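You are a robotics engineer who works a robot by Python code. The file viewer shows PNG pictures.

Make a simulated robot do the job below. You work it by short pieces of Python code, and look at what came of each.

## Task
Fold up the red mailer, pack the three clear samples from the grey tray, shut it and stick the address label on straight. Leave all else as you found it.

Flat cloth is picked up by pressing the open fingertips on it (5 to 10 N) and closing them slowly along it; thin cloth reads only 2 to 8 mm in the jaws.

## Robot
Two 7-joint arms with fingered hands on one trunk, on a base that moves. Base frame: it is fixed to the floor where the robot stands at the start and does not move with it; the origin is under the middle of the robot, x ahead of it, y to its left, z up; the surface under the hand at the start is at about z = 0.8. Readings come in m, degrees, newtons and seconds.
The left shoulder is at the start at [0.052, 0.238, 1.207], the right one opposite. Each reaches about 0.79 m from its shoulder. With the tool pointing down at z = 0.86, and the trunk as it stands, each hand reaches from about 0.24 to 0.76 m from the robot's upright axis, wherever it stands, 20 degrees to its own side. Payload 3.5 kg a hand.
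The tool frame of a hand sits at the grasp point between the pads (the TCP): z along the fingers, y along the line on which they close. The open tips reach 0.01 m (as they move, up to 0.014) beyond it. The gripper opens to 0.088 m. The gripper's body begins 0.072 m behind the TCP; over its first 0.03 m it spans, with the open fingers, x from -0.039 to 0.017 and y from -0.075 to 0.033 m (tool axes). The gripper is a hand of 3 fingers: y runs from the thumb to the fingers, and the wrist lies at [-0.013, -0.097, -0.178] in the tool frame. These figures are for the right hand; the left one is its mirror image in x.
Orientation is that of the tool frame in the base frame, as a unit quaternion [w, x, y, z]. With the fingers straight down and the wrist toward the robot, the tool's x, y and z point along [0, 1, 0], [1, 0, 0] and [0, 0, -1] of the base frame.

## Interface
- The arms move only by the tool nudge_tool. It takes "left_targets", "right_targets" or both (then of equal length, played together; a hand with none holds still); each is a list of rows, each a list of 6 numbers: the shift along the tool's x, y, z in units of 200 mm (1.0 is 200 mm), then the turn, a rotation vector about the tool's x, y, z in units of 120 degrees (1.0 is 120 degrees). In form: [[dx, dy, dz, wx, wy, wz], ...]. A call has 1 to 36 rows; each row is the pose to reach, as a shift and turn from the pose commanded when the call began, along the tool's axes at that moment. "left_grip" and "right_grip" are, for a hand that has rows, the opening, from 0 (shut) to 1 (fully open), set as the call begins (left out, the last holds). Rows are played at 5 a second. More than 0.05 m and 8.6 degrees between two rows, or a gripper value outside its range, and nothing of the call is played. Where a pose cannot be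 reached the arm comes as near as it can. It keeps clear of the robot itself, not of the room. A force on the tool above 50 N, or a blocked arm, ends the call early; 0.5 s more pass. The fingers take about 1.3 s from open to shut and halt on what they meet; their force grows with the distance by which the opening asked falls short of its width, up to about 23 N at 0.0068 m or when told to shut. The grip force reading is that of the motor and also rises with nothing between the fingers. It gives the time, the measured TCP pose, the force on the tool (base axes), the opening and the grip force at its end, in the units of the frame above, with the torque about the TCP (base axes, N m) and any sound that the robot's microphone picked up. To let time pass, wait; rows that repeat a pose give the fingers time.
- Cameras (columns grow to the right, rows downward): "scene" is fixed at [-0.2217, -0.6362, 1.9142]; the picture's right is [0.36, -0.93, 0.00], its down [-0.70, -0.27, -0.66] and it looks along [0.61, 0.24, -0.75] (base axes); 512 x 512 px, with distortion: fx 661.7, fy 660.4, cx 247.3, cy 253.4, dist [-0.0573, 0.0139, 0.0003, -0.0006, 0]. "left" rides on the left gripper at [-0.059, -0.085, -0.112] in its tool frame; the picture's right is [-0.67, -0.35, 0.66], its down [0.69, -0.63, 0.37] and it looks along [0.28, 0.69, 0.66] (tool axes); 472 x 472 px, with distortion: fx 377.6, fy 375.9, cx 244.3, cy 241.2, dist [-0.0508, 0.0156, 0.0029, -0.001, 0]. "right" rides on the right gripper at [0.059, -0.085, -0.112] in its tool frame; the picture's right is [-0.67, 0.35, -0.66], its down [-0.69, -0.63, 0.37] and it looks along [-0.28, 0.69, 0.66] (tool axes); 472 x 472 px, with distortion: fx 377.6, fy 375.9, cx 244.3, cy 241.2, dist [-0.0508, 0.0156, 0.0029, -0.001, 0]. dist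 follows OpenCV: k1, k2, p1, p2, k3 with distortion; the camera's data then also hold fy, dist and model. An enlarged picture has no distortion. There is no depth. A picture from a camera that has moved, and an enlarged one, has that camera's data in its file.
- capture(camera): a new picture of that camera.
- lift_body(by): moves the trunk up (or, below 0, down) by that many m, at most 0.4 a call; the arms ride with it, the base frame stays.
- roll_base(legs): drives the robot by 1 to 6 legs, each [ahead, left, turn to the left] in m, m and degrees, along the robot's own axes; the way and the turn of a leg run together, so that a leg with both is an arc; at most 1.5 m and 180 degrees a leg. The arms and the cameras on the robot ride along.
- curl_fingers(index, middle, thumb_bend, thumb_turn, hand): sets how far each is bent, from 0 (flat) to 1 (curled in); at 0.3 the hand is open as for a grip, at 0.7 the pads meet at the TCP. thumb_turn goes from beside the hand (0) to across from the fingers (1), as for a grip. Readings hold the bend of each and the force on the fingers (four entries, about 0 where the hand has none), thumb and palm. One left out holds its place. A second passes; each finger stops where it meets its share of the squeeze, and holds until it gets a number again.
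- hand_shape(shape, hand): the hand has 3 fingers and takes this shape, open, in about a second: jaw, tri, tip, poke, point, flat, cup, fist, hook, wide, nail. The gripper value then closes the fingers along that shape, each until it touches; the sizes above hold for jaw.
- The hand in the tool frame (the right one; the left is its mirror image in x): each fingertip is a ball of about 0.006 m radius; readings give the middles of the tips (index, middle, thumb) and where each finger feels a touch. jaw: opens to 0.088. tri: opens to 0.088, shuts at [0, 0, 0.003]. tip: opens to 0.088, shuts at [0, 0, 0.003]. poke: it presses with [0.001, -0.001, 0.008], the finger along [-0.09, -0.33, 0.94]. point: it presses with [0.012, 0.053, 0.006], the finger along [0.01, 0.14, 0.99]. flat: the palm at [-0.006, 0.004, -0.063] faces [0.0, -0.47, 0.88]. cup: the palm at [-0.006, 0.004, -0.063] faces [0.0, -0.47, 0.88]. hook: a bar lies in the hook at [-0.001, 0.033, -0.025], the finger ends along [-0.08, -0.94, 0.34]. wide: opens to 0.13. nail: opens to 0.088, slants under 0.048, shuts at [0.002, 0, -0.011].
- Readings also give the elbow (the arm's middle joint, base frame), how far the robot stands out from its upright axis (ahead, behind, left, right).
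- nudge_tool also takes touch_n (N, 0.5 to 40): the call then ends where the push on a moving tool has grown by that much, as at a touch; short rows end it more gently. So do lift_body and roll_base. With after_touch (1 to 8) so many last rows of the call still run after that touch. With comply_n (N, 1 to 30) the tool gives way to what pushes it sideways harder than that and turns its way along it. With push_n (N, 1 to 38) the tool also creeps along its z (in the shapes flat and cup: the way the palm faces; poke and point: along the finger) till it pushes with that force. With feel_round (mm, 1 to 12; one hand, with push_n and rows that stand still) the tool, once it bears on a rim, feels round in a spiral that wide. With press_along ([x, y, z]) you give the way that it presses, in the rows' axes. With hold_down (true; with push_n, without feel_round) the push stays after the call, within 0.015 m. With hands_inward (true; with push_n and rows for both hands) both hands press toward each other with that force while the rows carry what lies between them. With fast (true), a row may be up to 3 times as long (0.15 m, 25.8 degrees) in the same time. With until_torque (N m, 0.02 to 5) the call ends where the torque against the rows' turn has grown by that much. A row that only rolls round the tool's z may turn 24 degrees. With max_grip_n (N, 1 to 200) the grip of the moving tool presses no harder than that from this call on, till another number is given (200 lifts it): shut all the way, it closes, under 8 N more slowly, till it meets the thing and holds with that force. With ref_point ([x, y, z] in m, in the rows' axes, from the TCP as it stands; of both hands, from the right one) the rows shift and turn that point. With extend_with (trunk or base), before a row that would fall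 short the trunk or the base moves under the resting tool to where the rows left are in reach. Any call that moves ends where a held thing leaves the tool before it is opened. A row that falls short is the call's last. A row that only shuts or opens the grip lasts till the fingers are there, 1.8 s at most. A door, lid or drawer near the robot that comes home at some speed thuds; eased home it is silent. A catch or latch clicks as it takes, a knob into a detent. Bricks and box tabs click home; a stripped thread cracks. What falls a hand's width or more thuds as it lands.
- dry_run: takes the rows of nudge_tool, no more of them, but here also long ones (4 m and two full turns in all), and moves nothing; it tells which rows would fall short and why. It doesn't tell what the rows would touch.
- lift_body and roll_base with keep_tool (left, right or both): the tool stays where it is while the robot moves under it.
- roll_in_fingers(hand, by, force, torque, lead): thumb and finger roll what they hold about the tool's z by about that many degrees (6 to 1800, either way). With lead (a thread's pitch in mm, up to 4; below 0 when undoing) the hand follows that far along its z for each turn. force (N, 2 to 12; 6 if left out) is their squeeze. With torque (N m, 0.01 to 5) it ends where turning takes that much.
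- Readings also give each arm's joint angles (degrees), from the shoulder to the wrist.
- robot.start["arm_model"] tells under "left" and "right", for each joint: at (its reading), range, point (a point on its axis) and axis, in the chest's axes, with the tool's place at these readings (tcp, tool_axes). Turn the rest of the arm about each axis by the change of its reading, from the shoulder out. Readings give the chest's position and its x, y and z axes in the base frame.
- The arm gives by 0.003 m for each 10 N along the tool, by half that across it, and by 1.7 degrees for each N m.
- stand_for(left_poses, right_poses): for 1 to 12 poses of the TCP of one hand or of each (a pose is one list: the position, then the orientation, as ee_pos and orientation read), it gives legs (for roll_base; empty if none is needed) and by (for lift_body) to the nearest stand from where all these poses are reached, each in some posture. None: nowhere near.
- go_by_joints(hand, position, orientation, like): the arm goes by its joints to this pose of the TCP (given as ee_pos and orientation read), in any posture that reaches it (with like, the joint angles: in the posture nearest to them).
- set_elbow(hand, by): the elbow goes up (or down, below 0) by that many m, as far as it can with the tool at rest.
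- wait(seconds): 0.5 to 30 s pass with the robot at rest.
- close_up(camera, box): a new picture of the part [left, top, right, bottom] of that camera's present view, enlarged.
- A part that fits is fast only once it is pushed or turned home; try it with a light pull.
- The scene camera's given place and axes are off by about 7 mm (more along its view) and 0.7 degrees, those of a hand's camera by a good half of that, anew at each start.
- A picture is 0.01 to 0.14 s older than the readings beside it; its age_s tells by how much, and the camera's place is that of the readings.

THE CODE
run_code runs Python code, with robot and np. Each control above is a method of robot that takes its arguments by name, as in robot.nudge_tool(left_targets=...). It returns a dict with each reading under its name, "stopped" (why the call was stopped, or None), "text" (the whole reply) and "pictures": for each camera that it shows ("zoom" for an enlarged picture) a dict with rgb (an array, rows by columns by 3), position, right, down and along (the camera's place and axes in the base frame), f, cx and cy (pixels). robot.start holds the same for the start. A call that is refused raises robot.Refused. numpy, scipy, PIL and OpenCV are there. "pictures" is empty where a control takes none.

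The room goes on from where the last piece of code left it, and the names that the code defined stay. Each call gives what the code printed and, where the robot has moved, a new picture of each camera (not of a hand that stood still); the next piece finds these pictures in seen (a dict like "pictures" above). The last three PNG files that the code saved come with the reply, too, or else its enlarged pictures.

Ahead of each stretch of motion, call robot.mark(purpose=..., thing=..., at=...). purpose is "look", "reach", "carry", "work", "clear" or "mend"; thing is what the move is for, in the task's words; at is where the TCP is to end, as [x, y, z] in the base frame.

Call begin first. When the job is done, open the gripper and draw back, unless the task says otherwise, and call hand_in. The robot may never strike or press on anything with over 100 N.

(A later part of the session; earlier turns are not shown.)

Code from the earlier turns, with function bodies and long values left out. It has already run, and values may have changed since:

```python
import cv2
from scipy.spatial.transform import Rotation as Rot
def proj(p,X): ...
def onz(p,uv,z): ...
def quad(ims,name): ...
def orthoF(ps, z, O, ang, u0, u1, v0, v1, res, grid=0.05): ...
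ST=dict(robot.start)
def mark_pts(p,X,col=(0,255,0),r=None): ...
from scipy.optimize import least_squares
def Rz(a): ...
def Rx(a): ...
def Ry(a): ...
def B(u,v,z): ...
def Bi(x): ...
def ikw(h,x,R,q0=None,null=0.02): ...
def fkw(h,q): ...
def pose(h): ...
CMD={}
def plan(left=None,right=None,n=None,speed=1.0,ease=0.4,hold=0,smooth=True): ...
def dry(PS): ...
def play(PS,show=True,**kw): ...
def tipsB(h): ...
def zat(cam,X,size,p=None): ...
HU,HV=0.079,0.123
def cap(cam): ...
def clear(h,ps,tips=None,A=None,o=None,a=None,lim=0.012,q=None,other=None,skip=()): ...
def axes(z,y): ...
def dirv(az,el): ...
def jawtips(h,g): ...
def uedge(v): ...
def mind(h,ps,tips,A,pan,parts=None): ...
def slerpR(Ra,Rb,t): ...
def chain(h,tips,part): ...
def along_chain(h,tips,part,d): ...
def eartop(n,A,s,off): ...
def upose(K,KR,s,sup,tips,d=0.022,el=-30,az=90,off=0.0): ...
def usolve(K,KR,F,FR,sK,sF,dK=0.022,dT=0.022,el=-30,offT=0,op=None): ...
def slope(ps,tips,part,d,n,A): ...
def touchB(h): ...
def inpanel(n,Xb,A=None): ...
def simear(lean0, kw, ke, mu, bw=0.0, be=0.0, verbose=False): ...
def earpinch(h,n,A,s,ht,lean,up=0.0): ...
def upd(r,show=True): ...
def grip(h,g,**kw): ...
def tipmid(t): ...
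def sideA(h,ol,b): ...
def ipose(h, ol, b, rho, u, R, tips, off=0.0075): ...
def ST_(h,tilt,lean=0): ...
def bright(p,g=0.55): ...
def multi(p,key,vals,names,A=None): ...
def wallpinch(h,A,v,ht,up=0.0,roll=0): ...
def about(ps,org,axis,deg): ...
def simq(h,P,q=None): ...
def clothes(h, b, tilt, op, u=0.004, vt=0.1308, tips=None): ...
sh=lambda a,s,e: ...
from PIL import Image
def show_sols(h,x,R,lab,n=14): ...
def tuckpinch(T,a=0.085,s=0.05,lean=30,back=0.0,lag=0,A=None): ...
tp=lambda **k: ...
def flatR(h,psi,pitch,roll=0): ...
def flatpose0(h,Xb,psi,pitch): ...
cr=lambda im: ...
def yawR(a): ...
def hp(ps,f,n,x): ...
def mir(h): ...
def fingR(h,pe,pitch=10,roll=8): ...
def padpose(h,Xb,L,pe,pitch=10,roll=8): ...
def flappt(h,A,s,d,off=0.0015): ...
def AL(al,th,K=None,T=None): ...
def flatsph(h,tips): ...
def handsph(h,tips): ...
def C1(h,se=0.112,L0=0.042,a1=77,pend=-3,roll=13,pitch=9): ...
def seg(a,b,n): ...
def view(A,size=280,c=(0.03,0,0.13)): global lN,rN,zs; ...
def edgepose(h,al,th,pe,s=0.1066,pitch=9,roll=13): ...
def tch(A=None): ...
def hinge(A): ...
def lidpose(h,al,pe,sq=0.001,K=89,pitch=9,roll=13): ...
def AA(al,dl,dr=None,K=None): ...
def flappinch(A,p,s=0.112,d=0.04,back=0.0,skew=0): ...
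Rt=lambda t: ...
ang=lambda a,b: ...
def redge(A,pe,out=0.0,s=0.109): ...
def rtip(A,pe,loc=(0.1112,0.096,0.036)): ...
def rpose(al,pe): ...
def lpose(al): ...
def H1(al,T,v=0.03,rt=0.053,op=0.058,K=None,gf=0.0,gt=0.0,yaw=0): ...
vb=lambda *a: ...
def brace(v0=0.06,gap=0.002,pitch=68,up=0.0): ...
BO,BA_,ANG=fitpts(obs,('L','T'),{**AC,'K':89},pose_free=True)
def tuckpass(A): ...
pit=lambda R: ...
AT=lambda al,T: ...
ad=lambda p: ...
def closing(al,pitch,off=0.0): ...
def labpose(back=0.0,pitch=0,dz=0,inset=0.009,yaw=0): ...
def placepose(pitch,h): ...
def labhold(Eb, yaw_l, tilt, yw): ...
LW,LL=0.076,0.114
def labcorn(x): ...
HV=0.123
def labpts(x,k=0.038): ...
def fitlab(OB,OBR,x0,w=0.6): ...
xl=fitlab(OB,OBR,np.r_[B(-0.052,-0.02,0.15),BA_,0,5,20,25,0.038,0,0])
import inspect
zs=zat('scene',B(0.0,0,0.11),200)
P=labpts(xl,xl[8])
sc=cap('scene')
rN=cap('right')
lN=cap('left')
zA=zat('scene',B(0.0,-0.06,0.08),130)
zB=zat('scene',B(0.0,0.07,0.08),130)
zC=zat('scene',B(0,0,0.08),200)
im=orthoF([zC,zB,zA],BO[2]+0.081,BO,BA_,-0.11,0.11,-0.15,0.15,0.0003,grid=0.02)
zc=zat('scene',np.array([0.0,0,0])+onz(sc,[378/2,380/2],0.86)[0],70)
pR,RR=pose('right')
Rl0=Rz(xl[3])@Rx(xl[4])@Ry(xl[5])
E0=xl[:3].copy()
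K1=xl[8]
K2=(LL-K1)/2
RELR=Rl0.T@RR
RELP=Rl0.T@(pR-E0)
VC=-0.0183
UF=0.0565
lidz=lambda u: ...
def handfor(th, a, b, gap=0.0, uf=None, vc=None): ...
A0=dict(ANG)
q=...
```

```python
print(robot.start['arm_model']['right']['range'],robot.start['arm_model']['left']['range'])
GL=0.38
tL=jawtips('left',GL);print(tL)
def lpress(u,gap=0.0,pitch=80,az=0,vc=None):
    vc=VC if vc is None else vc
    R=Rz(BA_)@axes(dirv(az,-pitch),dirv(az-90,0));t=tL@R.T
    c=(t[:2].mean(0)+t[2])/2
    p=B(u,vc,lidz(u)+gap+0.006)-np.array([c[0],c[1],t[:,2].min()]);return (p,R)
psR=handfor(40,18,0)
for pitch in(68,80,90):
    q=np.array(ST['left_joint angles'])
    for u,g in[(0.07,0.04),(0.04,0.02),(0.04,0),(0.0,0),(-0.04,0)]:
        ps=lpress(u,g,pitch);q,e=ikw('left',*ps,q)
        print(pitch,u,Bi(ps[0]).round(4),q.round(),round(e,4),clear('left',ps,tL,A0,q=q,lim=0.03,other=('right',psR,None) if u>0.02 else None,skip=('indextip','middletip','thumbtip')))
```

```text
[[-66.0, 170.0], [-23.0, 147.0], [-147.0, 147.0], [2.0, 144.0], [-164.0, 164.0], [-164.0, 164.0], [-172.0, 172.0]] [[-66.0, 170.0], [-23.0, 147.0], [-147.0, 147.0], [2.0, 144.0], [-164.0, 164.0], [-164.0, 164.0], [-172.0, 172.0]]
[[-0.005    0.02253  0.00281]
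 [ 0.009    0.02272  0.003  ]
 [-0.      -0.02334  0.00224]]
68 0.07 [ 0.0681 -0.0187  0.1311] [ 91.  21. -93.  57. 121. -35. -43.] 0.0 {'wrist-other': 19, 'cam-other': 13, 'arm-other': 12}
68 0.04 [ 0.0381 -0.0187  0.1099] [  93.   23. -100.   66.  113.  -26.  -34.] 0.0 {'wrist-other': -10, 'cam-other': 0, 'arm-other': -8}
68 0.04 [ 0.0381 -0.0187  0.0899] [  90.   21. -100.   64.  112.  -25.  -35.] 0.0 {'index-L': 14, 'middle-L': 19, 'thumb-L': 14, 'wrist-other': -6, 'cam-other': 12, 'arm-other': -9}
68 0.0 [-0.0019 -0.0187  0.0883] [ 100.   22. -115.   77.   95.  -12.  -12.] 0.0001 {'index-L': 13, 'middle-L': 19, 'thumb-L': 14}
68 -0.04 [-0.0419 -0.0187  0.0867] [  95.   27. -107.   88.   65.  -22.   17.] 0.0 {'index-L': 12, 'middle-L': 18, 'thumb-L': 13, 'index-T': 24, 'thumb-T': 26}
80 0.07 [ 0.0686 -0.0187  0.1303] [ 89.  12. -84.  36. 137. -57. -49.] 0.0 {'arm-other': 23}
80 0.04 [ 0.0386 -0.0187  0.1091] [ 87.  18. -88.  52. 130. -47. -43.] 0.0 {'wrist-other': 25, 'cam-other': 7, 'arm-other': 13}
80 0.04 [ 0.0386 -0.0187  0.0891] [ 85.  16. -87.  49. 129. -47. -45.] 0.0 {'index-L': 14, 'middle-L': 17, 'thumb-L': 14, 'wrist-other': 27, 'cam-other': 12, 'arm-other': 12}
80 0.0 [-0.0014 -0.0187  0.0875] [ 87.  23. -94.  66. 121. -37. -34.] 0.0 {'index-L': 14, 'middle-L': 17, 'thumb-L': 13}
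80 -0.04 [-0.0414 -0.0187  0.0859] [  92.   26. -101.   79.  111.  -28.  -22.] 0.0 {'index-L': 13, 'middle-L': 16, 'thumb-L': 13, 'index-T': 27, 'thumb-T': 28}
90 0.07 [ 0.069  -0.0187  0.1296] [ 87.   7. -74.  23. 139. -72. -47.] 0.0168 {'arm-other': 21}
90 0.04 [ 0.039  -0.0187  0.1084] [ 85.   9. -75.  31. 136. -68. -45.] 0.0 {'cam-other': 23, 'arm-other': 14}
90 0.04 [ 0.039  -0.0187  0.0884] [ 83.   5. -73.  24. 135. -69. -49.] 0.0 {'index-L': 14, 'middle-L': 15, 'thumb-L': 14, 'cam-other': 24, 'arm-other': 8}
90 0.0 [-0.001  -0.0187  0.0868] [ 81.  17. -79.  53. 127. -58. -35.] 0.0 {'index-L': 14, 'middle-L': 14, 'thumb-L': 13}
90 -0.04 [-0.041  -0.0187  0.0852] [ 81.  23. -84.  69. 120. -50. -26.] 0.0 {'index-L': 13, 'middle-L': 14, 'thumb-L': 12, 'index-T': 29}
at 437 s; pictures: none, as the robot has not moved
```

```python
def mind(h,ps,t,q,h2,ps2,t2,q2):
    def S(h,ps,t,q):
        N,C,Rr=handsph(h,t);X=ps[0]+C@ps[1].T;Pj=fkw(h,q)[2];F=np.linspace(Pj[3],Pj[5],7)[:-1]
        return list(N)+['arm']*6,np.vstack([X,F]),np.r_[Rr,[0.05,0.045,0.043,0.042,0.042,0.042]]
    N1,X1,R1=S(h,ps,t,q);N2,X2,R2=S(h2,ps2,t2,q2);D=np.linalg.norm(X1[:,None]-X2[None],axis=2)-R1[:,None]-R2[None];i,j=np.unravel_index(D.argmin(),D.shape);return N1[i],N2[j],int(D[i,j]*1000)
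tR=np.array(ST['right_fingertips'])
for th,a in[(28,26),(31,23),(34,20)]:
    q=np.array(ST['right_joint angles'])
    for ps in(handfor(22,35,39,0.006),handfor(th,a,-2.3)): q,e=ikw('right',*ps,q)
    psR=ps;qR=q
    print('R',th,a,Bi(ps[0]).round(4),q.round(),clear('right',ps,jawtips('right',0.12),A0,q=q,lim=0.02))
    for pitch in(72,78):
      for az in(0,-15,-30):
        q=np.array(ST['left_joint angles']);out=[]
        for u,g in[(0.07,0.035),(0.04,0.015),(0.039,0)]:
            ps=lpress(u,g,pitch,az);q,e=ikw('left',*ps,q);out.append((round(e,3),mind('left',ps,tL,q,'right',psR,tR,qR)))
        print('   ',pitch,az,q.round(),out)
```

```text
R 28 26 [-0.0387 -0.0195  0.108 ] [  48.   12.  -46.   95.   76. -152.  -52.] {'index-F': 5, 'middle-F': 7, 'index-L': 7, 'indextip-L': 10, 'middle-L': 6, 'middletip-L': 8, 'index-T': 8, 'middle-T': 6}
    72 0 [ 88.  21. -95.  60. 118. -33. -40.] [(np.float64(0.0), ('cam', 'wrist', 39)), (np.float64(0.0), ('cam', 'wrist', 14)), (np.float64(0.0), ('cam', 'wrist', 17))]
    72 -15 [ 82.  17. -81.  50. 129. -51. -64.] [(np.float64(0.0), ('arm', 'wrist', 55)), (np.float64(0.0), ('arm', 'wrist', 46)), (np.float64(0.0), ('palm', 'thumb', 38))]
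    72 -30 [ 85.  -4. -40.   4. 118. -84. -91.] [(np.float64(0.014), ('arm', 'wrist', 27)), (np.float64(0.008), ('arm', 'wrist', 16)), (np.float64(0.006), ('arm', 'wrist', 12))]
    78 0 [ 86.  18. -89.  53. 126. -43. -44.] [(np.float64(0.0), ('cam', 'wrist', 50)), (np.float64(0.0), ('cam', 'wrist', 22)), (np.float64(0.0), ('cam', 'wrist', 22))]
    78 -15 [ 79.  11. -66.  38. 124. -67. -60.] [(np.float64(0.003), ('arm', 'wrist', 31)), (np.float64(0.0), ('arm', 'wrist', 44)), (np.float64(0.0), ('arm', 'wrist', 39))]
    78 -30 [ 85.  -4. -51.   4. 128. -87. -85.] [(np.float64(0.024), ('arm', 'wrist', 51)), (np.float64(0.005), ('arm', 'wrist', 16)), (np.float64(0.009), ('arm', 'wrist', 9))]
R 31 23 [-0.0388 -0.0195  0.1075] [  48.   11.  -44.   93.   81. -156.  -50.] {'index-F': 6, 'middle-F': 8, 'index-L': 8, 'indextip-L': 10, 'middle-L': 6, 'middletip-L': 8, 'index-T': 9, 'middle-T': 8}
    72 0 [ 88.  21. -95.  60. 118. -33. -40.] [(np.float64(0.0), ('cam', 'wrist', 34)), (np.float64(0.0), ('cam', 'wrist', 10)), (np.float64(0.0), ('cam', 'wrist', 14))]
    72 -15 [ 82.  17. -81.  50. 129. -51. -64.] [(np.float64(0.0), ('arm', 'wrist', 49)), (np.float64(0.0), ('arm', 'wrist', 40)), (np.float64(0.0), ('arm', 'wrist', 36))]
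    72 -30 [ 85.  -4. -40.   4. 118. -84. -91.] [(np.float64(0.014), ('arm', 'wrist', 22)), (np.float64(0.008), ('arm', 'wrist', 10)), (np.float64(0.006), ('arm', 'wrist', 6))]
    78 0 [ 86.  18. -89.  53. 126. -43. -44.] [(np.float64(0.0), ('arm', 'wrist', 45)), (np.float64(0.0), ('cam', 'wrist', 17)), (np.float64(0.0), ('cam', 'wrist', 19))]
    78 -15 [ 79.  11. -66.  38. 124. -67. -60.] [(np.float64(0.003), ('arm', 'wrist', 25)), (np.float64(0.0), ('arm', 'wrist', 36)), (np.float64(0.0), ('arm', 'wrist', 33))]
    78 -30 [ 85.  -4. -51.   4. 128. -87. -85.] [(np.float64(0.024), ('arm', 'wrist', 45)), (np.float64(0.005), ('arm', 'wrist', 10)), (np.float64(0.009), ('arm', 'wrist', 2))]
R 34 20 [-0.0387 -0.0195  0.1069] [  49.    9.  -42.   91.   86. -161.  -48.] {'index-F': 8, 'middle-F': 9, 'index-L': 9, 'indextip-L': 10, 'middle-L': 7, 'middletip-L': 8, 'index-T': 10, 'middle-T': 9}
    72 0 [ 88.  21. -95.  60. 118. -33. -40.] [(np.float64(0.0), ('cam', 'wrist', 29)), (np.float64(0.0), ('cam', 'wrist', 7)), (np.float64(0.0), ('cam', 'wrist', 12))]
    72 -15 [ 82.  17. -81.  50. 129. -51. -64.] [(np.float64(0.0), ('arm', 'wrist', 42)), (np.float64(0.0), ('arm', 'wrist', 33)), (np.float64(0.0), ('arm', 'wrist', 30))]
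    72 -30 [ 85.  -4. -40.   4. 118. -84. -91.] [(np.float64(0.014), ('arm', 'wrist', 16)), (np.float64(0.008), ('arm', 'wrist', 4)), (np.float64(0.006), ('arm', 'wrist', 0))]
    78 0 [ 86.  18. -89.  53. 126. -43. -44.] [(np.float64(0.0), ('arm', 'wrist', 37)), (np.float64(0.0), ('cam', 'wrist', 13)), (np.float64(0.0), ('cam', 'wrist', 15))]
    78 -15 [ 79.  11. -66.  38. 124. -67. -60.] [(np.float64(0.003), ('arm', 'wrist', 19)), (np.float64(0.0), ('arm', 'wrist', 30)), (np.float64(0.0), ('arm', 'wrist', 26))]
    78 -30 [ 85.  -4. -51.   4. 128. -87. -85.] [(np.float64(0.024), ('arm', 'wrist', 39)), (np.float64(0.005), ('arm', 'wrist', 4)), (np.float64(0.009), ('arm', 'wrist', -2))]
at 437 s; pictures: none, as the robot has not moved
```

```python
pL,RL=pose('left')
Lh=lpress(0.074,0.036,72,-12)
Lw=[(pL+vb(0.002,0,0.03),RL),(B(0.09,0.03,0.122),slerpR(RL,Lh[1],0.5)),Lh]
Rw=[handfor(22,35,39,0.008)]
PS=plan(left=Lw,right=Rw,n=12,hold=1)
qL=np.array(ST['left_joint angles']);qR=np.array(ST['right_joint angles'])
for a,b in zip(PS['left'],PS['right']):
    qL,e1=ikw('left',*a,qL);qR,e2=ikw('right',*b,qR)
    print(Bi(a[0]).round(3),Bi(b[0]).round(3),round(e1,3),round(e2,3),mind('left',a,tL,qL,'right',b,tR,qR),clear('left',a,tL,A0,q=qL,lim=0.006))
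print(dry(PS))
```

```text
[0.098 0.062 0.078] [-0.04  -0.019  0.149] 0.0 0.0 ('palm', 'middletip', 102) {'index-K': 6, 'indextip-K': 6, 'index-L': 6, 'indextip-L': 6}
[0.099 0.062 0.087] [-0.039 -0.019  0.148] 0.0 0.0 ('palm', 'middletip', 102) {}
[0.099 0.062 0.096] [-0.038 -0.019  0.148] 0.0 0.0 ('palm', 'middletip', 102) {}
[0.099 0.06  0.105] [-0.037 -0.019  0.147] 0.0 0.0 ('palm', 'middletip', 102) {}
[0.096 0.051 0.113] [-0.036 -0.019  0.147] 0.0 0.0 ('index', 'middletip', 97) {}
[0.093 0.039 0.119] [-0.035 -0.019  0.146] 0.0 0.0 ('index', 'middletip', 91) {}
[0.089 0.028 0.122] [-0.033 -0.019  0.146] 0.0 0.0 ('index', 'thumbtip', 84) {}
[0.086 0.017 0.124] [-0.032 -0.019  0.145] 0.0 0.0 ('index', 'thumbtip', 78) {}
[0.082 0.007 0.126] [-0.031 -0.019  0.145] 0.0 0.0 ('index', 'thumbtip', 74) {}
[ 0.078 -0.003  0.126] [-0.03  -0.019  0.144] 0.0 0.0 ('palm', 'thumbtip', 70) {}
[ 0.075 -0.011  0.127] [-0.029 -0.019  0.144] 0.0 0.0 ('arm', 'wrist', 59) {}
[ 0.072 -0.018  0.127] [-0.029 -0.019  0.143] 0.0 0.0 ('arm', 'wrist', 50) {}
[ 0.072 -0.018  0.127] [-0.029 -0.019  0.143] 0.0 0.0 ('arm', 'wrist', 50) {}
dry: every row is in reach
left fingertips at the last pose, as now bent (base frame): [[0.432, -0.336, 0.925], [0.443, -0.344, 0.929], [0.465, -0.299, 0.926]]
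right fingertips at the last pose, as now bent (base frame): [[0.355, -0.284, 0.942], [0.362, -0.273, 0.941], [0.36, -0.282, 0.949]]
{'stopped': None, 'text': 'every row is in reach\nleft fingertips at the last pose, as now bent (base frame): [[0.432, -0.336, 0.925], [0.443, -0.344, 0.929], [0.465, -0.299, 0.926]]\nright fingertips at the last pose, as now bent (base frame): [[0.355, -0.284, 0.942], [0.362, -0.273, 0.941], [0.36, -0.282, 0.949]]', 'every row is in reach': '', 'left fingertips at the last pose, as now bent (base frame)': [[0.432, -0.336, 0.925], [0.443, -0.344, 0.929], [0.465, -0.299, 0.926]], 'right fingertips at the last pose, as now bent (base frame)': [[0.355, -0.284, 0.942], [0.362, -0.273, 0.941], [0.36, -0.282, 0.949]], 'pictures': {}}
at 437 s; pictures: scene
```

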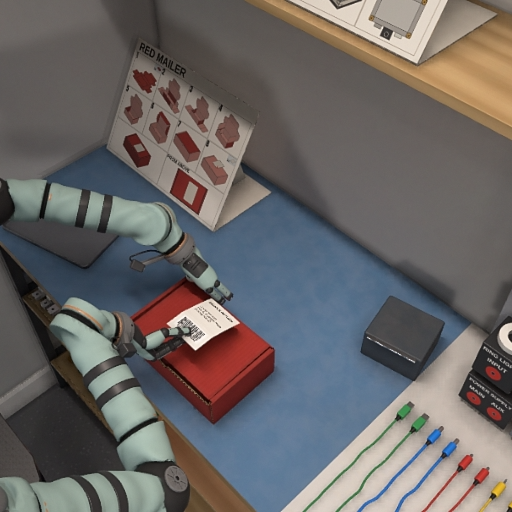

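```python
robot.mark(purpose='carry',thing='address label',at=[float(x) for x in Rw[-1][0]])
r=play(PS)
def predlab(a,b):
    p,R=pose('right');Rl=R@RELR.T;E=p-Rl@RELP;e=Rot.from_matrix(Rl).as_euler('ZXY',degrees=True)
    return np.r_[E,e[0],e[1],e[2],a,b,K1,xl[9:]]
x1=predlab(35,39);print(x1.round(3),Bi(x1[:3]))
zs=zat('scene',B(0.0,-0.018,0.115),110);rN=cap('right');lN=cap('left')
P=labpts(x1,K1)
Image.fromarray(cv2.resize(mark_pts(zs,P),None,fx=2,fy=2,interpolation=cv2.INTER_CUBIC)).save('a1.png')
Image.fromarray(cv2.resize(mark_pts(lN,P),None,fx=2,fy=2,interpolation=cv2.INTER_CUBIC)).save('a2.png')
Image.fromarray(cv2.resize(mark_pts(rN,P),None,fx=2,fy=2,interpolation=cv2.INTER_CUBIC)).save('a3.png')
for p in(zs,lN,rN): print((proj(p,P)*2).round().tolist())
```

```text
t 440.0 stopped: None
  left box [ 0.071  -0.0185  0.1287] F [ 0.7 -0.8 -0.2] op 0.0368 ff [0.0, 0.1, 0.0, 0.0, 0.0, 0.0] q [86, 14, -78, 39, 134, -58, -64]
  right box [-0.0297 -0.0199  0.1415] F [-0.4 -0.3  0.1] op 0.0 ff [11.7, 8.0, 0.1, 0.1, 20.3, 0.1] q [51, 13, -47, 98, 78, -156, -46]
  | right_touch: [[0.0048, -0.0012, 0.0027], [-0.0083, -0.0039, 0.0006], [0.0004, -0.0032, 0.0015]]
  | left joints allow a turn about the tool's z of: [10.0, -30.0]
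  | right joints allow a turn about the tool's z of: [140.0, -200.0]
  err left 0.0021 0.3 rows 13
  err right 0.002 0.3 rows 13
[  0.347  -0.274   0.947 -23.451  -0.104  22.219  35.     39.      0.04
   1.238   4.823] [-0.04052025 -0.01868778  0.14595481]
[[227.0, 436.0], [489.0, 670.0], [376.0, 373.0], [637.0, 599.0], [497.0, 349.0], [755.0, 569.0], [607.0, 336.0], [862.0, 550.0]]
[[963.0, -86.0], [575.0, -31.0], [867.0, 295.0], [562.0, 196.0], [843.0, 521.0], [584.0, 357.0], [836.0, 671.0], [608.0, 481.0]]
[[656.0, 741.0], [330.0, 515.0], [556.0, 803.0], [281.0, 613.0], [500.0, 816.0], [267.0, 656.0], [463.0, 818.0], [263.0, 680.0]]
at 440 s; pictures: scene, right, left, a1.png, a2.png, a3.png
```

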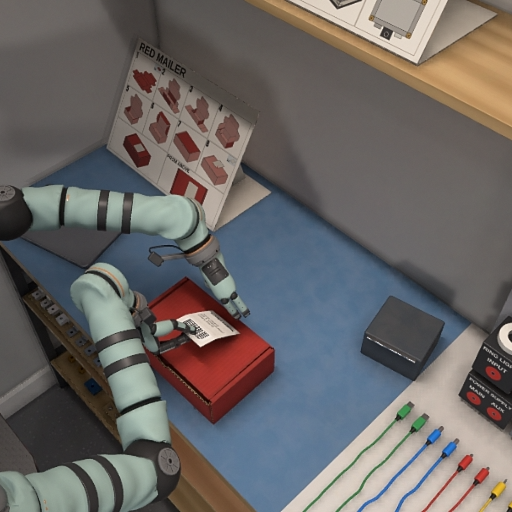

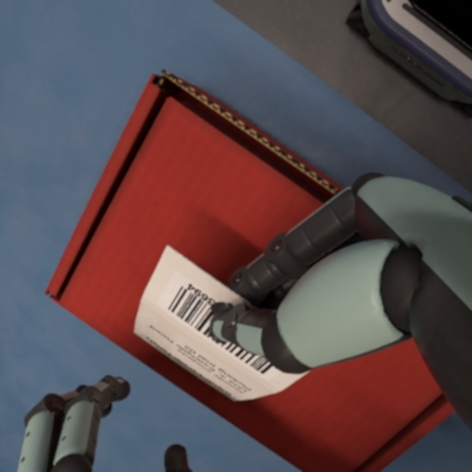

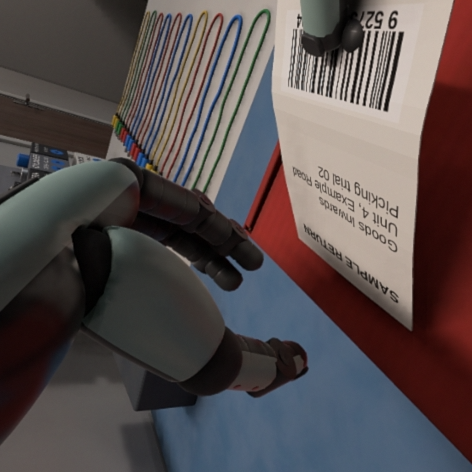

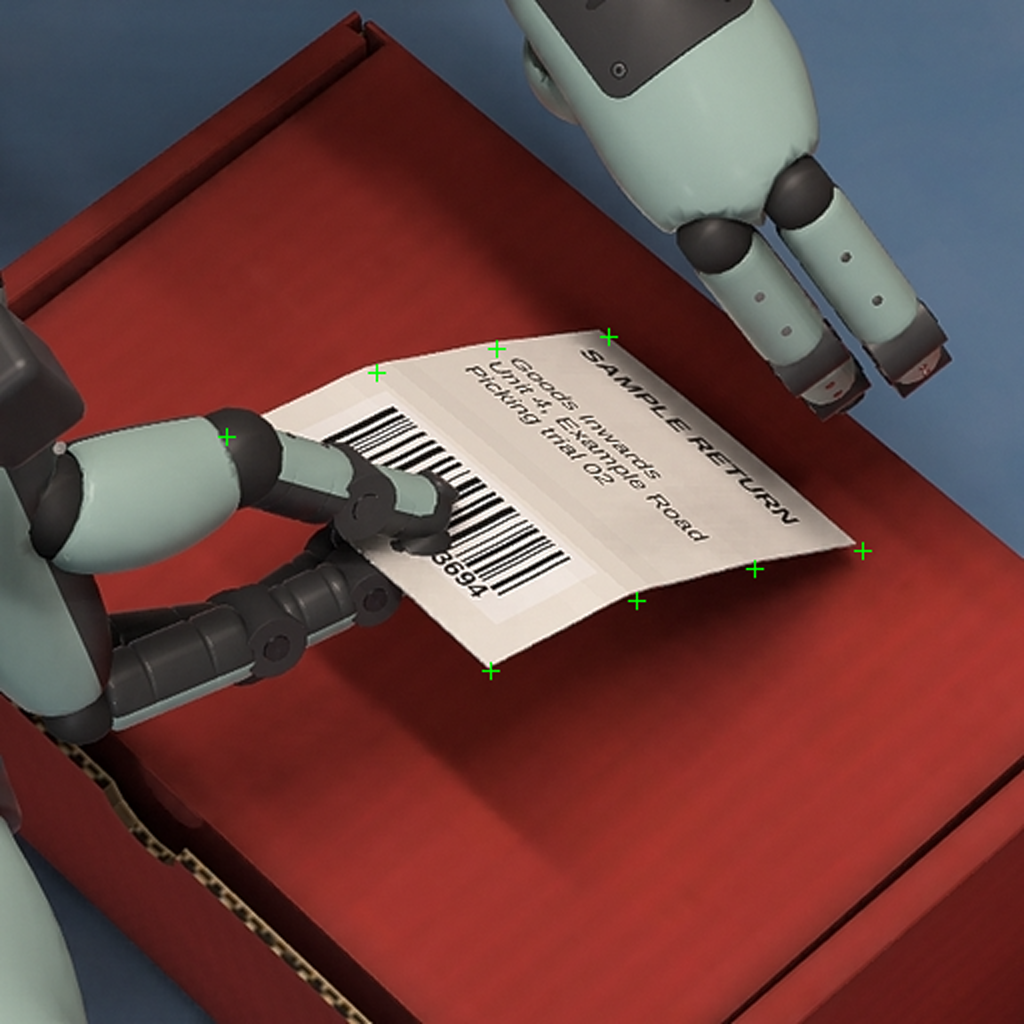

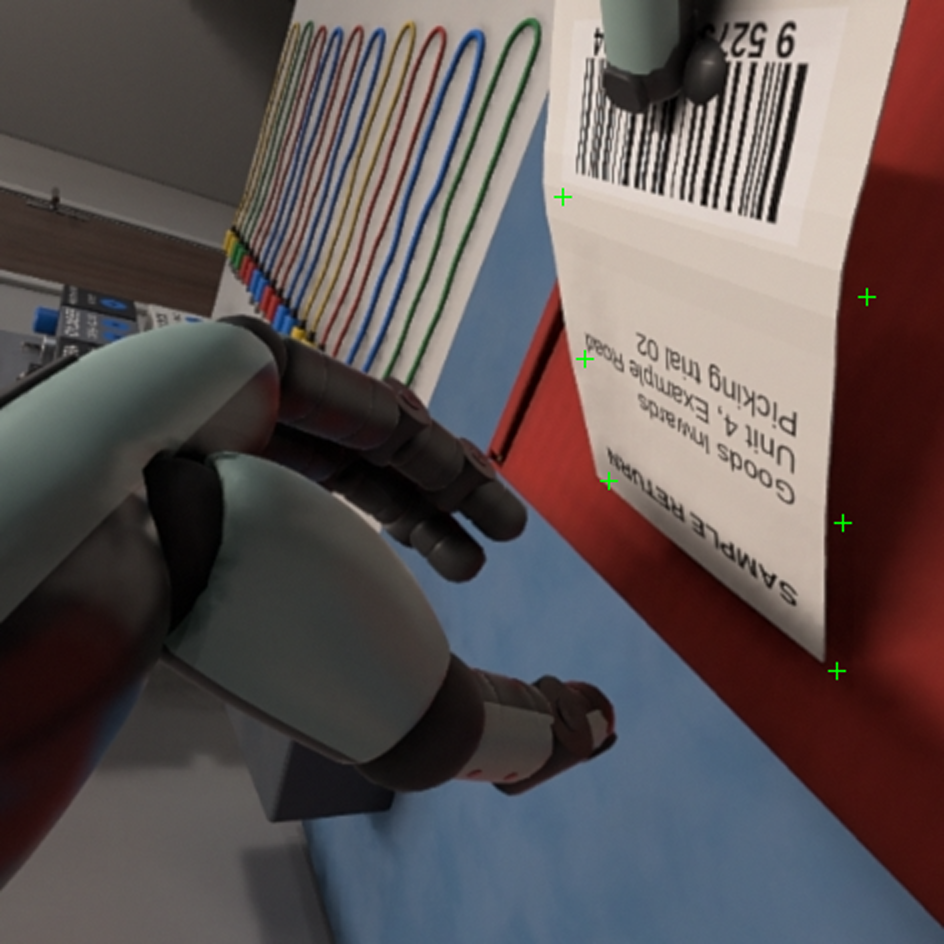

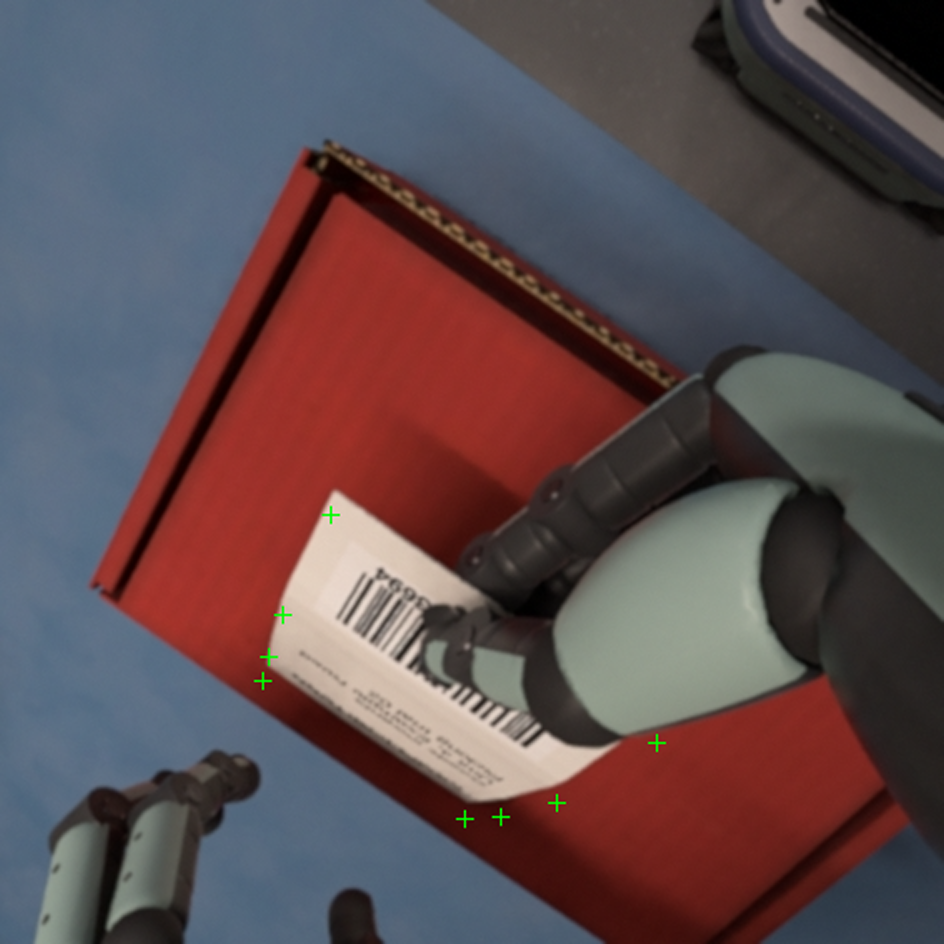

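```python
h2=lambda *a:(np.array(a,float)-0.5)/2
OS=[(1,h2(489,665)),(3,h2(634,593)),(6,h2(602,329)),(7,h2(857,545)),(2,h2(372,367))]
OL=[(2,h2(842,271)),(3,h2(545,185)),(6,h2(825,662)),(7,h2(598,471))]
OR_=[(1,h2(333,490)),(6,h2(465,802)),(7,h2(268,667))]
def res3(x):
    P=labpts(x,x[8]);r=[]
    for p,O,w,off in((zs,OS,1,np.zeros(2)),(lN,OL,1,x[9:11]),(rN,OR_,0.6,x[11:13])):
        for i,uv in O: r+=list(w*((proj(p,P[i])[0]-uv)*np.linalg.norm(P[i]-p['position'])/p['f']*1000-off))
    return np.r_[r,(x[7]-x[6]-4)*0.1,x[9:11]*0.2,(x[11:13]-[1,4])*0.3]
s=least_squares(res3,np.r_[x1[:9],0,0,1,4],x_scale=[.001]*3+[1]*5+[.001,1,1,1,1]);x2=s.x
print('near',Bi(x2[:3]).round(4),'yaw',round(x2[3]-BA_,2),'roll',x2[4].round(2),'p',x2[5:8].round(1),x2[8].round(4),x2[9:].round(1),s.fun.round(1))
P=labpts(x2,x2[8]);print([Bi(p).round(4).tolist() for p in P])
# box back edge as seen by left camera
print([Bi(x).round(4).tolist() for x in onz(lN,[h2(505,468),h2(935,933)],BO[2]+0.081)])
```

```text
near [-0.0404 -0.0181  0.147 ] yaw 0.14 roll 0.24 p [21.8 35.5 39.7] 0.0394 [3.2 2.8 0.1 5.9] [-0.1  0.1  0.1  0.  -0.1  0.3  0.1  0.   0.  -0.2  0.1  0.3  0.  -0.4
 -0.1 -0.2  0.1  0.4 -0.3 -0.1  0.5  0.6 -0.3 -0.2  0.   0.6  0.6 -0.3
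  0.6]
[[-0.0404, 0.0199, 0.1472], [-0.0403, -0.056, 0.1469], [-0.0038, 0.0201, 0.1325], [-0.0036, -0.0559, 0.1322], [0.0265, 0.0203, 0.1109], [0.0267, -0.0557, 0.1106], [0.0552, 0.0204, 0.0871], [0.0554, -0.0556, 0.0868]]
[[0.0772, -0.1099, 0.081], [0.0817, 0.0536, 0.081]]
at 440 s; pictures: none, as the robot has not moved
```

```python
d=vb(0.0005,-0.0003,0)
Rw=[handfor(*a) for a in[(22,35,39,0),(25,31,28,0),(27,28,14,0),(29,26,0,0)]]
Rw=[(p+d,R) for p,R in Rw]
n=11
PR=plan(right=Rw,n=n)['right'];assert len(PR)==n
PL=plan(left=[lpress(0.056,0.026,72,-12),lpress(0.042,0.013,72,-12),lpress(0.040,0.005,72,-12)],n=n)['left']
extra=[lpress(0.040,g,72,-12) for g in(0.003,0.001,-0.001,-0.003,-0.005,-0.007)]
PS={'left':PL+extra,'right':PR+[PR[-1]]*len(extra)}
for a,b in zip(PS['left'],PS['right']): print(Bi(a[0]).round(4),Bi(b[0]).round(4))
robot.mark(purpose='work',thing='address label',at=[float(x) for x in extra[2][0]])
r=play(PS,touch_n=4.0)
print(tipsB('left').round(4),touchB('left'))
zs=zat('scene',B(0.0,-0.018,0.10),110);rN=cap('right');lN=cap('left')
TG=np.array([B(u,VC+s*LW/2,lidz(u)) for u in(UF,UF-LL) for s in(1,-1)])
Image.fromarray(cv2.resize(mark_pts(zs,TG),None,fx=2,fy=2,interpolation=cv2.INTER_CUBIC)).save('a1.png')
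quad([mark_pts(lN,TG),mark_pts(rN,TG)],'a2.png')
```

```text
[ 0.0684 -0.0185  0.127 ] [-0.0287 -0.0198  0.1382]
[ 0.0652 -0.0184  0.1248] [-0.0282 -0.0198  0.1351]
[ 0.0615 -0.0184  0.1221] [-0.0288 -0.0198  0.1331]
[ 0.0576 -0.0183  0.1191] [-0.0302 -0.0198  0.1315]
[ 0.0536 -0.0183  0.1158] [-0.032  -0.0198  0.1298]
[ 0.0492 -0.0183  0.1124] [-0.0337 -0.0198  0.1271]
[ 0.0449 -0.0183  0.1089] [-0.0356 -0.0198  0.1229]
[ 0.0416 -0.0183  0.1053] [-0.0368 -0.0198  0.1188]
[ 0.0398 -0.0183  0.1016] [-0.0375 -0.0198  0.1154]
[ 0.0387 -0.0183  0.0979] [-0.0379 -0.0198  0.1123]
[ 0.0382 -0.0183  0.0947] [-0.038  -0.0198  0.1099]
[ 0.0382 -0.0183  0.0927] [-0.038  -0.0198  0.1099]
[ 0.0382 -0.0183  0.0907] [-0.038  -0.0198  0.1099]
[ 0.0382 -0.0183  0.0887] [-0.038  -0.0198  0.1099]
[ 0.0382 -0.0183  0.0867] [-0.038  -0.0198  0.1099]
[ 0.0382 -0.0183  0.0847] [-0.038  -0.0198  0.1099]
[ 0.0382 -0.0183  0.0827] [-0.038  -0.0198  0.1099]
t 443.5 stopped: stopped in row 15 (left hand): the force on the tool changed by as much as was asked; the commanded pose now lies on the row's line, as far along as the tool got
  left box [ 0.0385 -0.0202  0.0911] F [0.2 0.1 0.3] op 0.037 ff [0.4, 0.0, 0.0, 0.0, 0.0, 0.1] q [84, 19, -86, 53, 129, -46, -60]
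  right box [-0.0386 -0.0204  0.1099] F [ 0.6 -0.5  0.5] op 0.0 ff [12.2, 7.6, 0.1, 0.0, 19.8, 0.0] q [57, 19, -56, 95, 85, -145, -46]
  | left_touch: [[-0.0081, 0.0255, 0.0099], -, -]
  | right_touch: [[0.0045, -0.0025, 0.0029], [-0.0082, -0.0029, 0.0016], [0.0014, -0.0027, 0.0019]]
  | left joints allow a turn about the tool's z of: [20.0, -20.0]
  | right joints allow a turn about the tool's z of: [140.0, -200.0]
  | stopped in row 15 (left hand): the force on the tool changed by as much as was asked; the commanded pose now lies on the row's line, as far along as the tool got
  err left 0.0087 0.2 rows 17
  err right 0.0008 0.2 rows 17
[[ 0.0299 -0.0428  0.0872]
 [ 0.0429 -0.0458  0.0908]
 [ 0.0466  0.0048  0.0886]] [array([ 0.0286, -0.0442,  0.0791]), None, None]
at 444 s; pictures: scene, right, left, a1.png, a2.png
```

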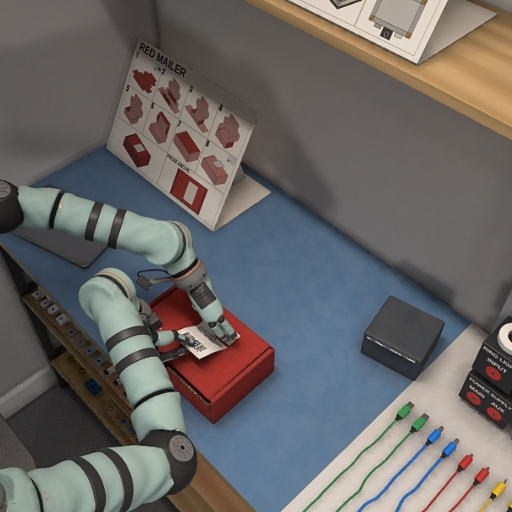

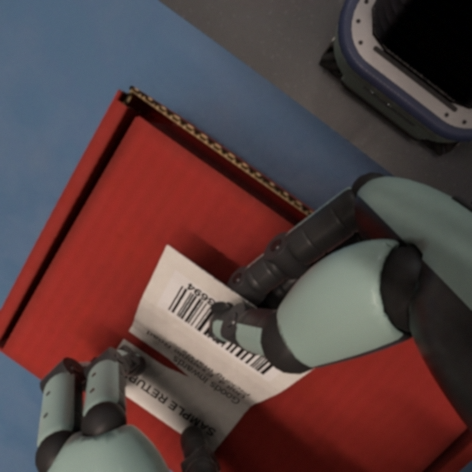

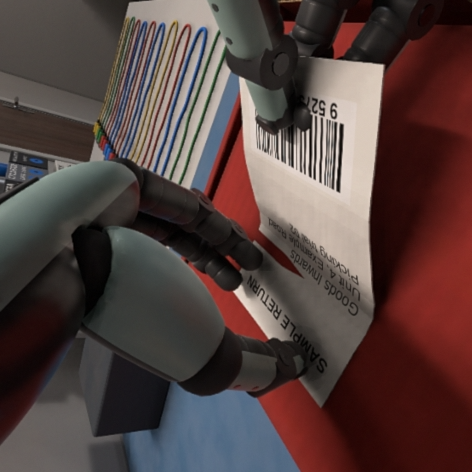

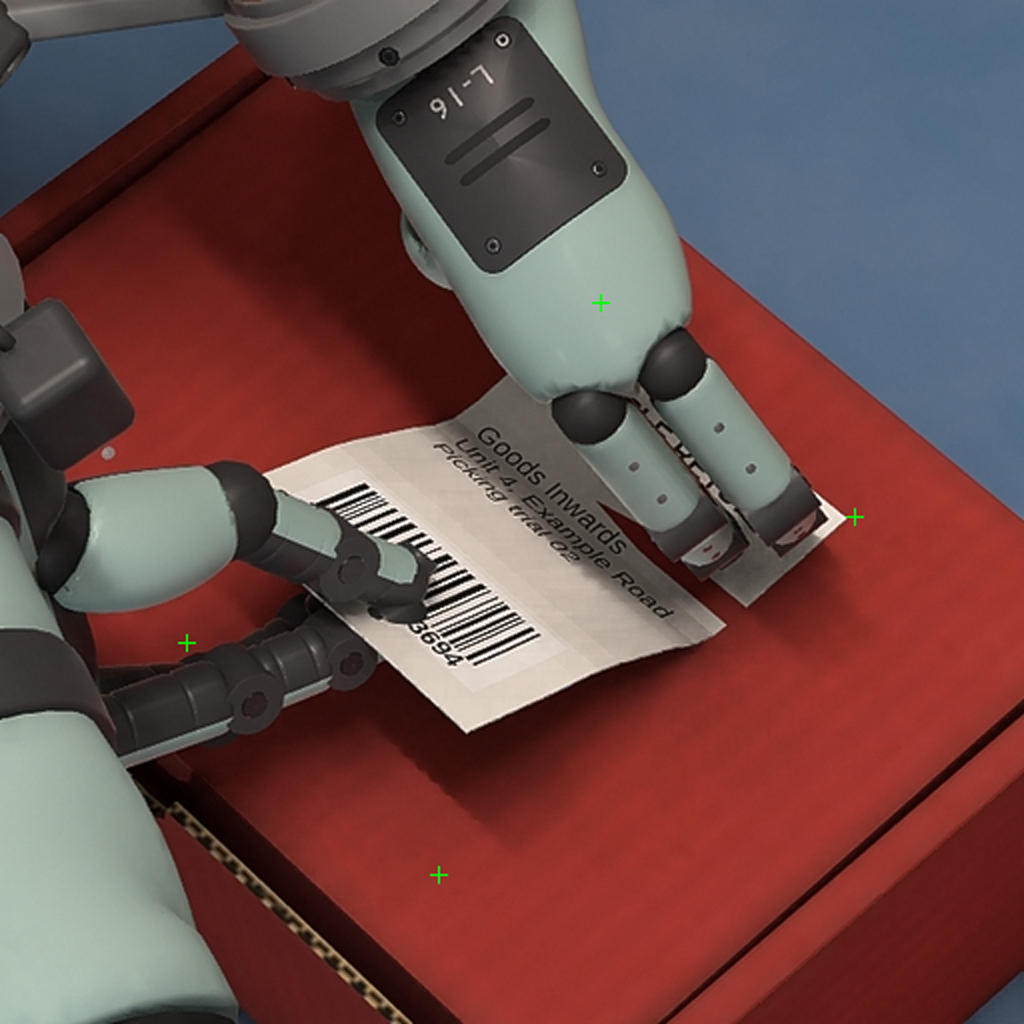

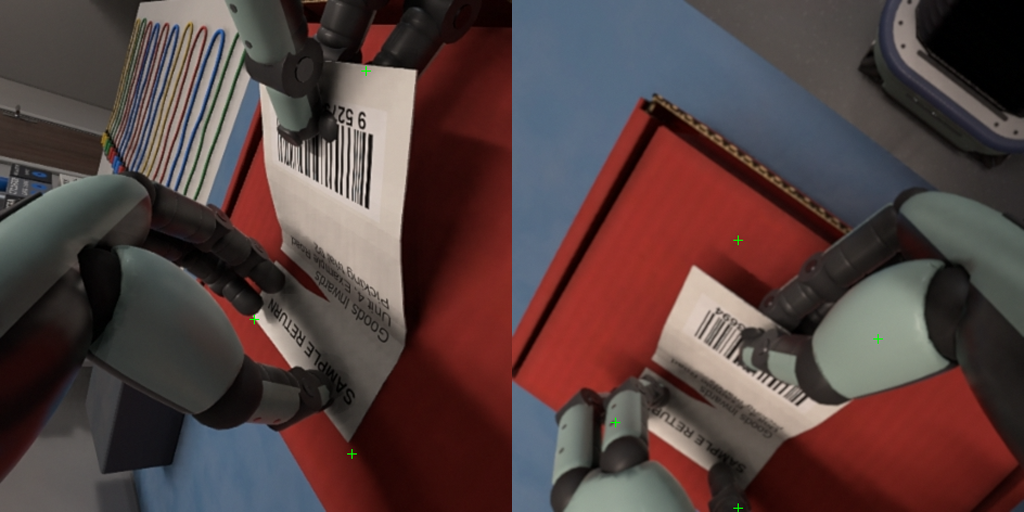

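```python
X=B(0.025,-0.04,0.08)
z1=zat('scene',X,50);z2=zat('left',X,150);z3=zat('right',X,150)
Image.fromarray(bright(z1,0.8)['rgb'] if isinstance(bright(z1,0.8),dict) else bright(z1,0.8)).save('a1.png')
quad([bright(z2,0.7),bright(z3,0.7)],'a2.png')
for uv in[(467,733),(610,668),(692,645),(724,627),(747,607),(847,515),(597,502),(450,420),(508,373)]:
    print(uv,Bi(onz(zs,h2(*uv),BO[2]+0.079)[0]).round(4))
```

```text
(467, 733) [-0.0332 -0.0382  0.079 ]
(610, 668) [-0.0029 -0.0471  0.079 ]
(692, 645) [ 0.0124 -0.0548  0.079 ]
(724, 627) [ 0.0198 -0.0562  0.079 ]
(747, 607) [ 0.0264 -0.0561  0.079 ]
(847, 515) [ 0.0561 -0.0545  0.079 ]
(597, 502) [ 0.0223 -0.016   0.079 ]
(450, 420) [0.0148 0.0204 0.079 ]
(508, 373) [0.0312 0.0207 0.079 ]
at 444 s; pictures: a1.png, a2.png
```

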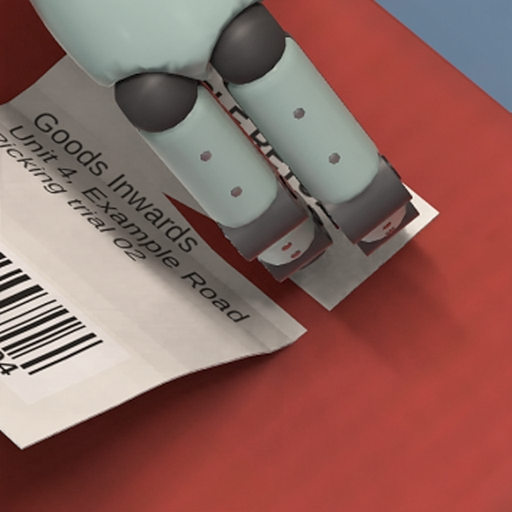

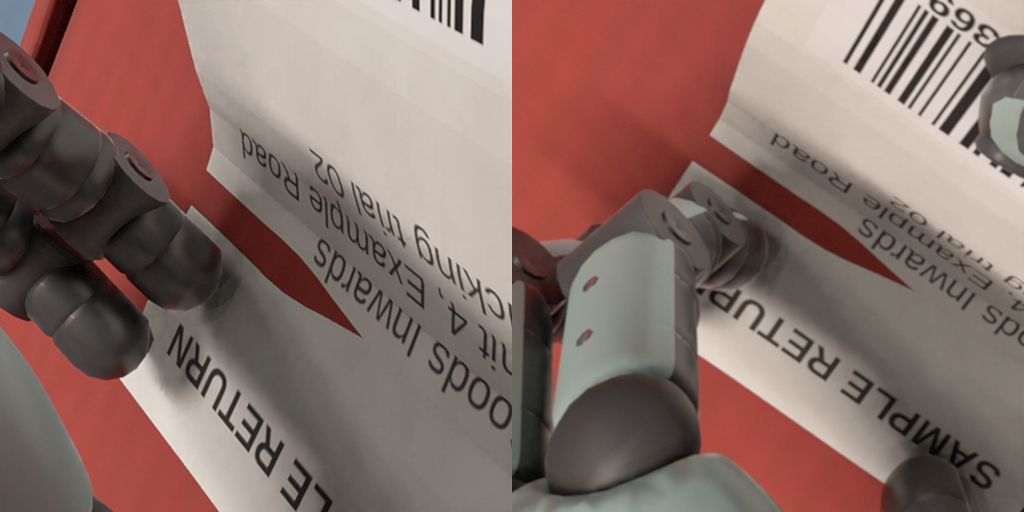

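```python
pL,RL=pose('left')
robot.mark(purpose='work',thing='address label',at=[float(x) for x in pL+[0,0,-0.002]])
dn=list(RL.T@np.array([0,0,-1.]))
r=upd(robot.nudge_tool(left_targets=[[0]*6]*5,push_n=6,press_along=dn,hold_down=True));CMD.pop('left',None)
print(tipsB('left').round(4),touchB('left'))
if ST['left_ft_force'][2]>3 or abs(ST['left_ft_force'][2])>3:
    pR,RR=pose('right');b=vb(-np.cos(np.radians(27)),0,np.sin(np.radians(27)))
    W=[(pR,RR)]*2+[(pR+b*s,RR) for s in(0.002,0.007,0.014,0.022,0.031,0.041,0.05,0.056)]
    robot.mark(purpose='clear',thing='address label',at=[float(x) for x in W[-1][0]])
    CMD.pop('right',None)
    r=play({'right':W},right_grip=0.11)
zs=zat('scene',B(0.0,-0.018,0.09),110);rN=cap('right');lN=cap('left')
Image.fromarray(cv2.resize(mark_pts(zs,TG),None,fx=2,fy=2,interpolation=cv2.INTER_CUBIC)).save('a1.png')
quad([mark_pts(lN,TG),mark_pts(rN,TG)],'a2.png')
```

```text
t 444.8 stopped: None
  left box [ 0.0386 -0.0199  0.0911] F [ 1.2 -0.   5.8] op 0.0363 ff [6.2, 0.0, 0.0, 0.0, 0.0, 0.0] q [83, 19, -85, 53, 129, -46, -61]
  right box [-0.0387 -0.0204  0.11  ] F [ 0.6 -1.2 -0.5] op 0.0 ff [12.1, 7.6, 0.0, 0.0, 19.6, 0.0] q [57, 19, -56, 95, 85, -145, -46]
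  | left_mean force: [-0.07, 0.11, 4.87]
  | left_touch: [[-0.0083, 0.0255, 0.0102], -, -]
  | right_mean force: [0.32, -0.34, -0.7]
  | right_touch: [[0.0048, -0.0022, 0.003], [-0.0076, -0.003, 0.0013], [0.0012, -0.0026, 0.002]]
  | left joints allow a turn about the tool's z of: [20.0, -20.0]
[[ 0.0301 -0.0431  0.0854]
 [ 0.0431 -0.0454  0.091 ]
 [ 0.0467  0.0052  0.0884]] [array([ 0.0287, -0.0439,  0.0789]), None, None]
t 448.1 stopped: None
  left box [ 0.038  -0.0197  0.091 ] F [-0.6  0.6  3.1] op 0.0373 ff [3.4, 0.1, 0.1, 0.0, 0.0, 0.0] q [83, 19, -85, 53, 129, -46, -61]
  right box [-0.0894 -0.019   0.1357] F [-0.6 -0.5  0.1] op 0.0098 ff [0.0, 0.0, 0.0, 0.1, 0.0, 0.1] q [70, 28, -72, 108, 102, -140, -28]
  | left_touch: [[-0.0079, 0.0261, 0.0101], -, -]
  | right joints allow a turn about the tool's z of: [190.0, -140.0]
  err right 0.0017 0.1 rows 10
at 448 s; pictures: scene, right, a1.png, a2.png
```

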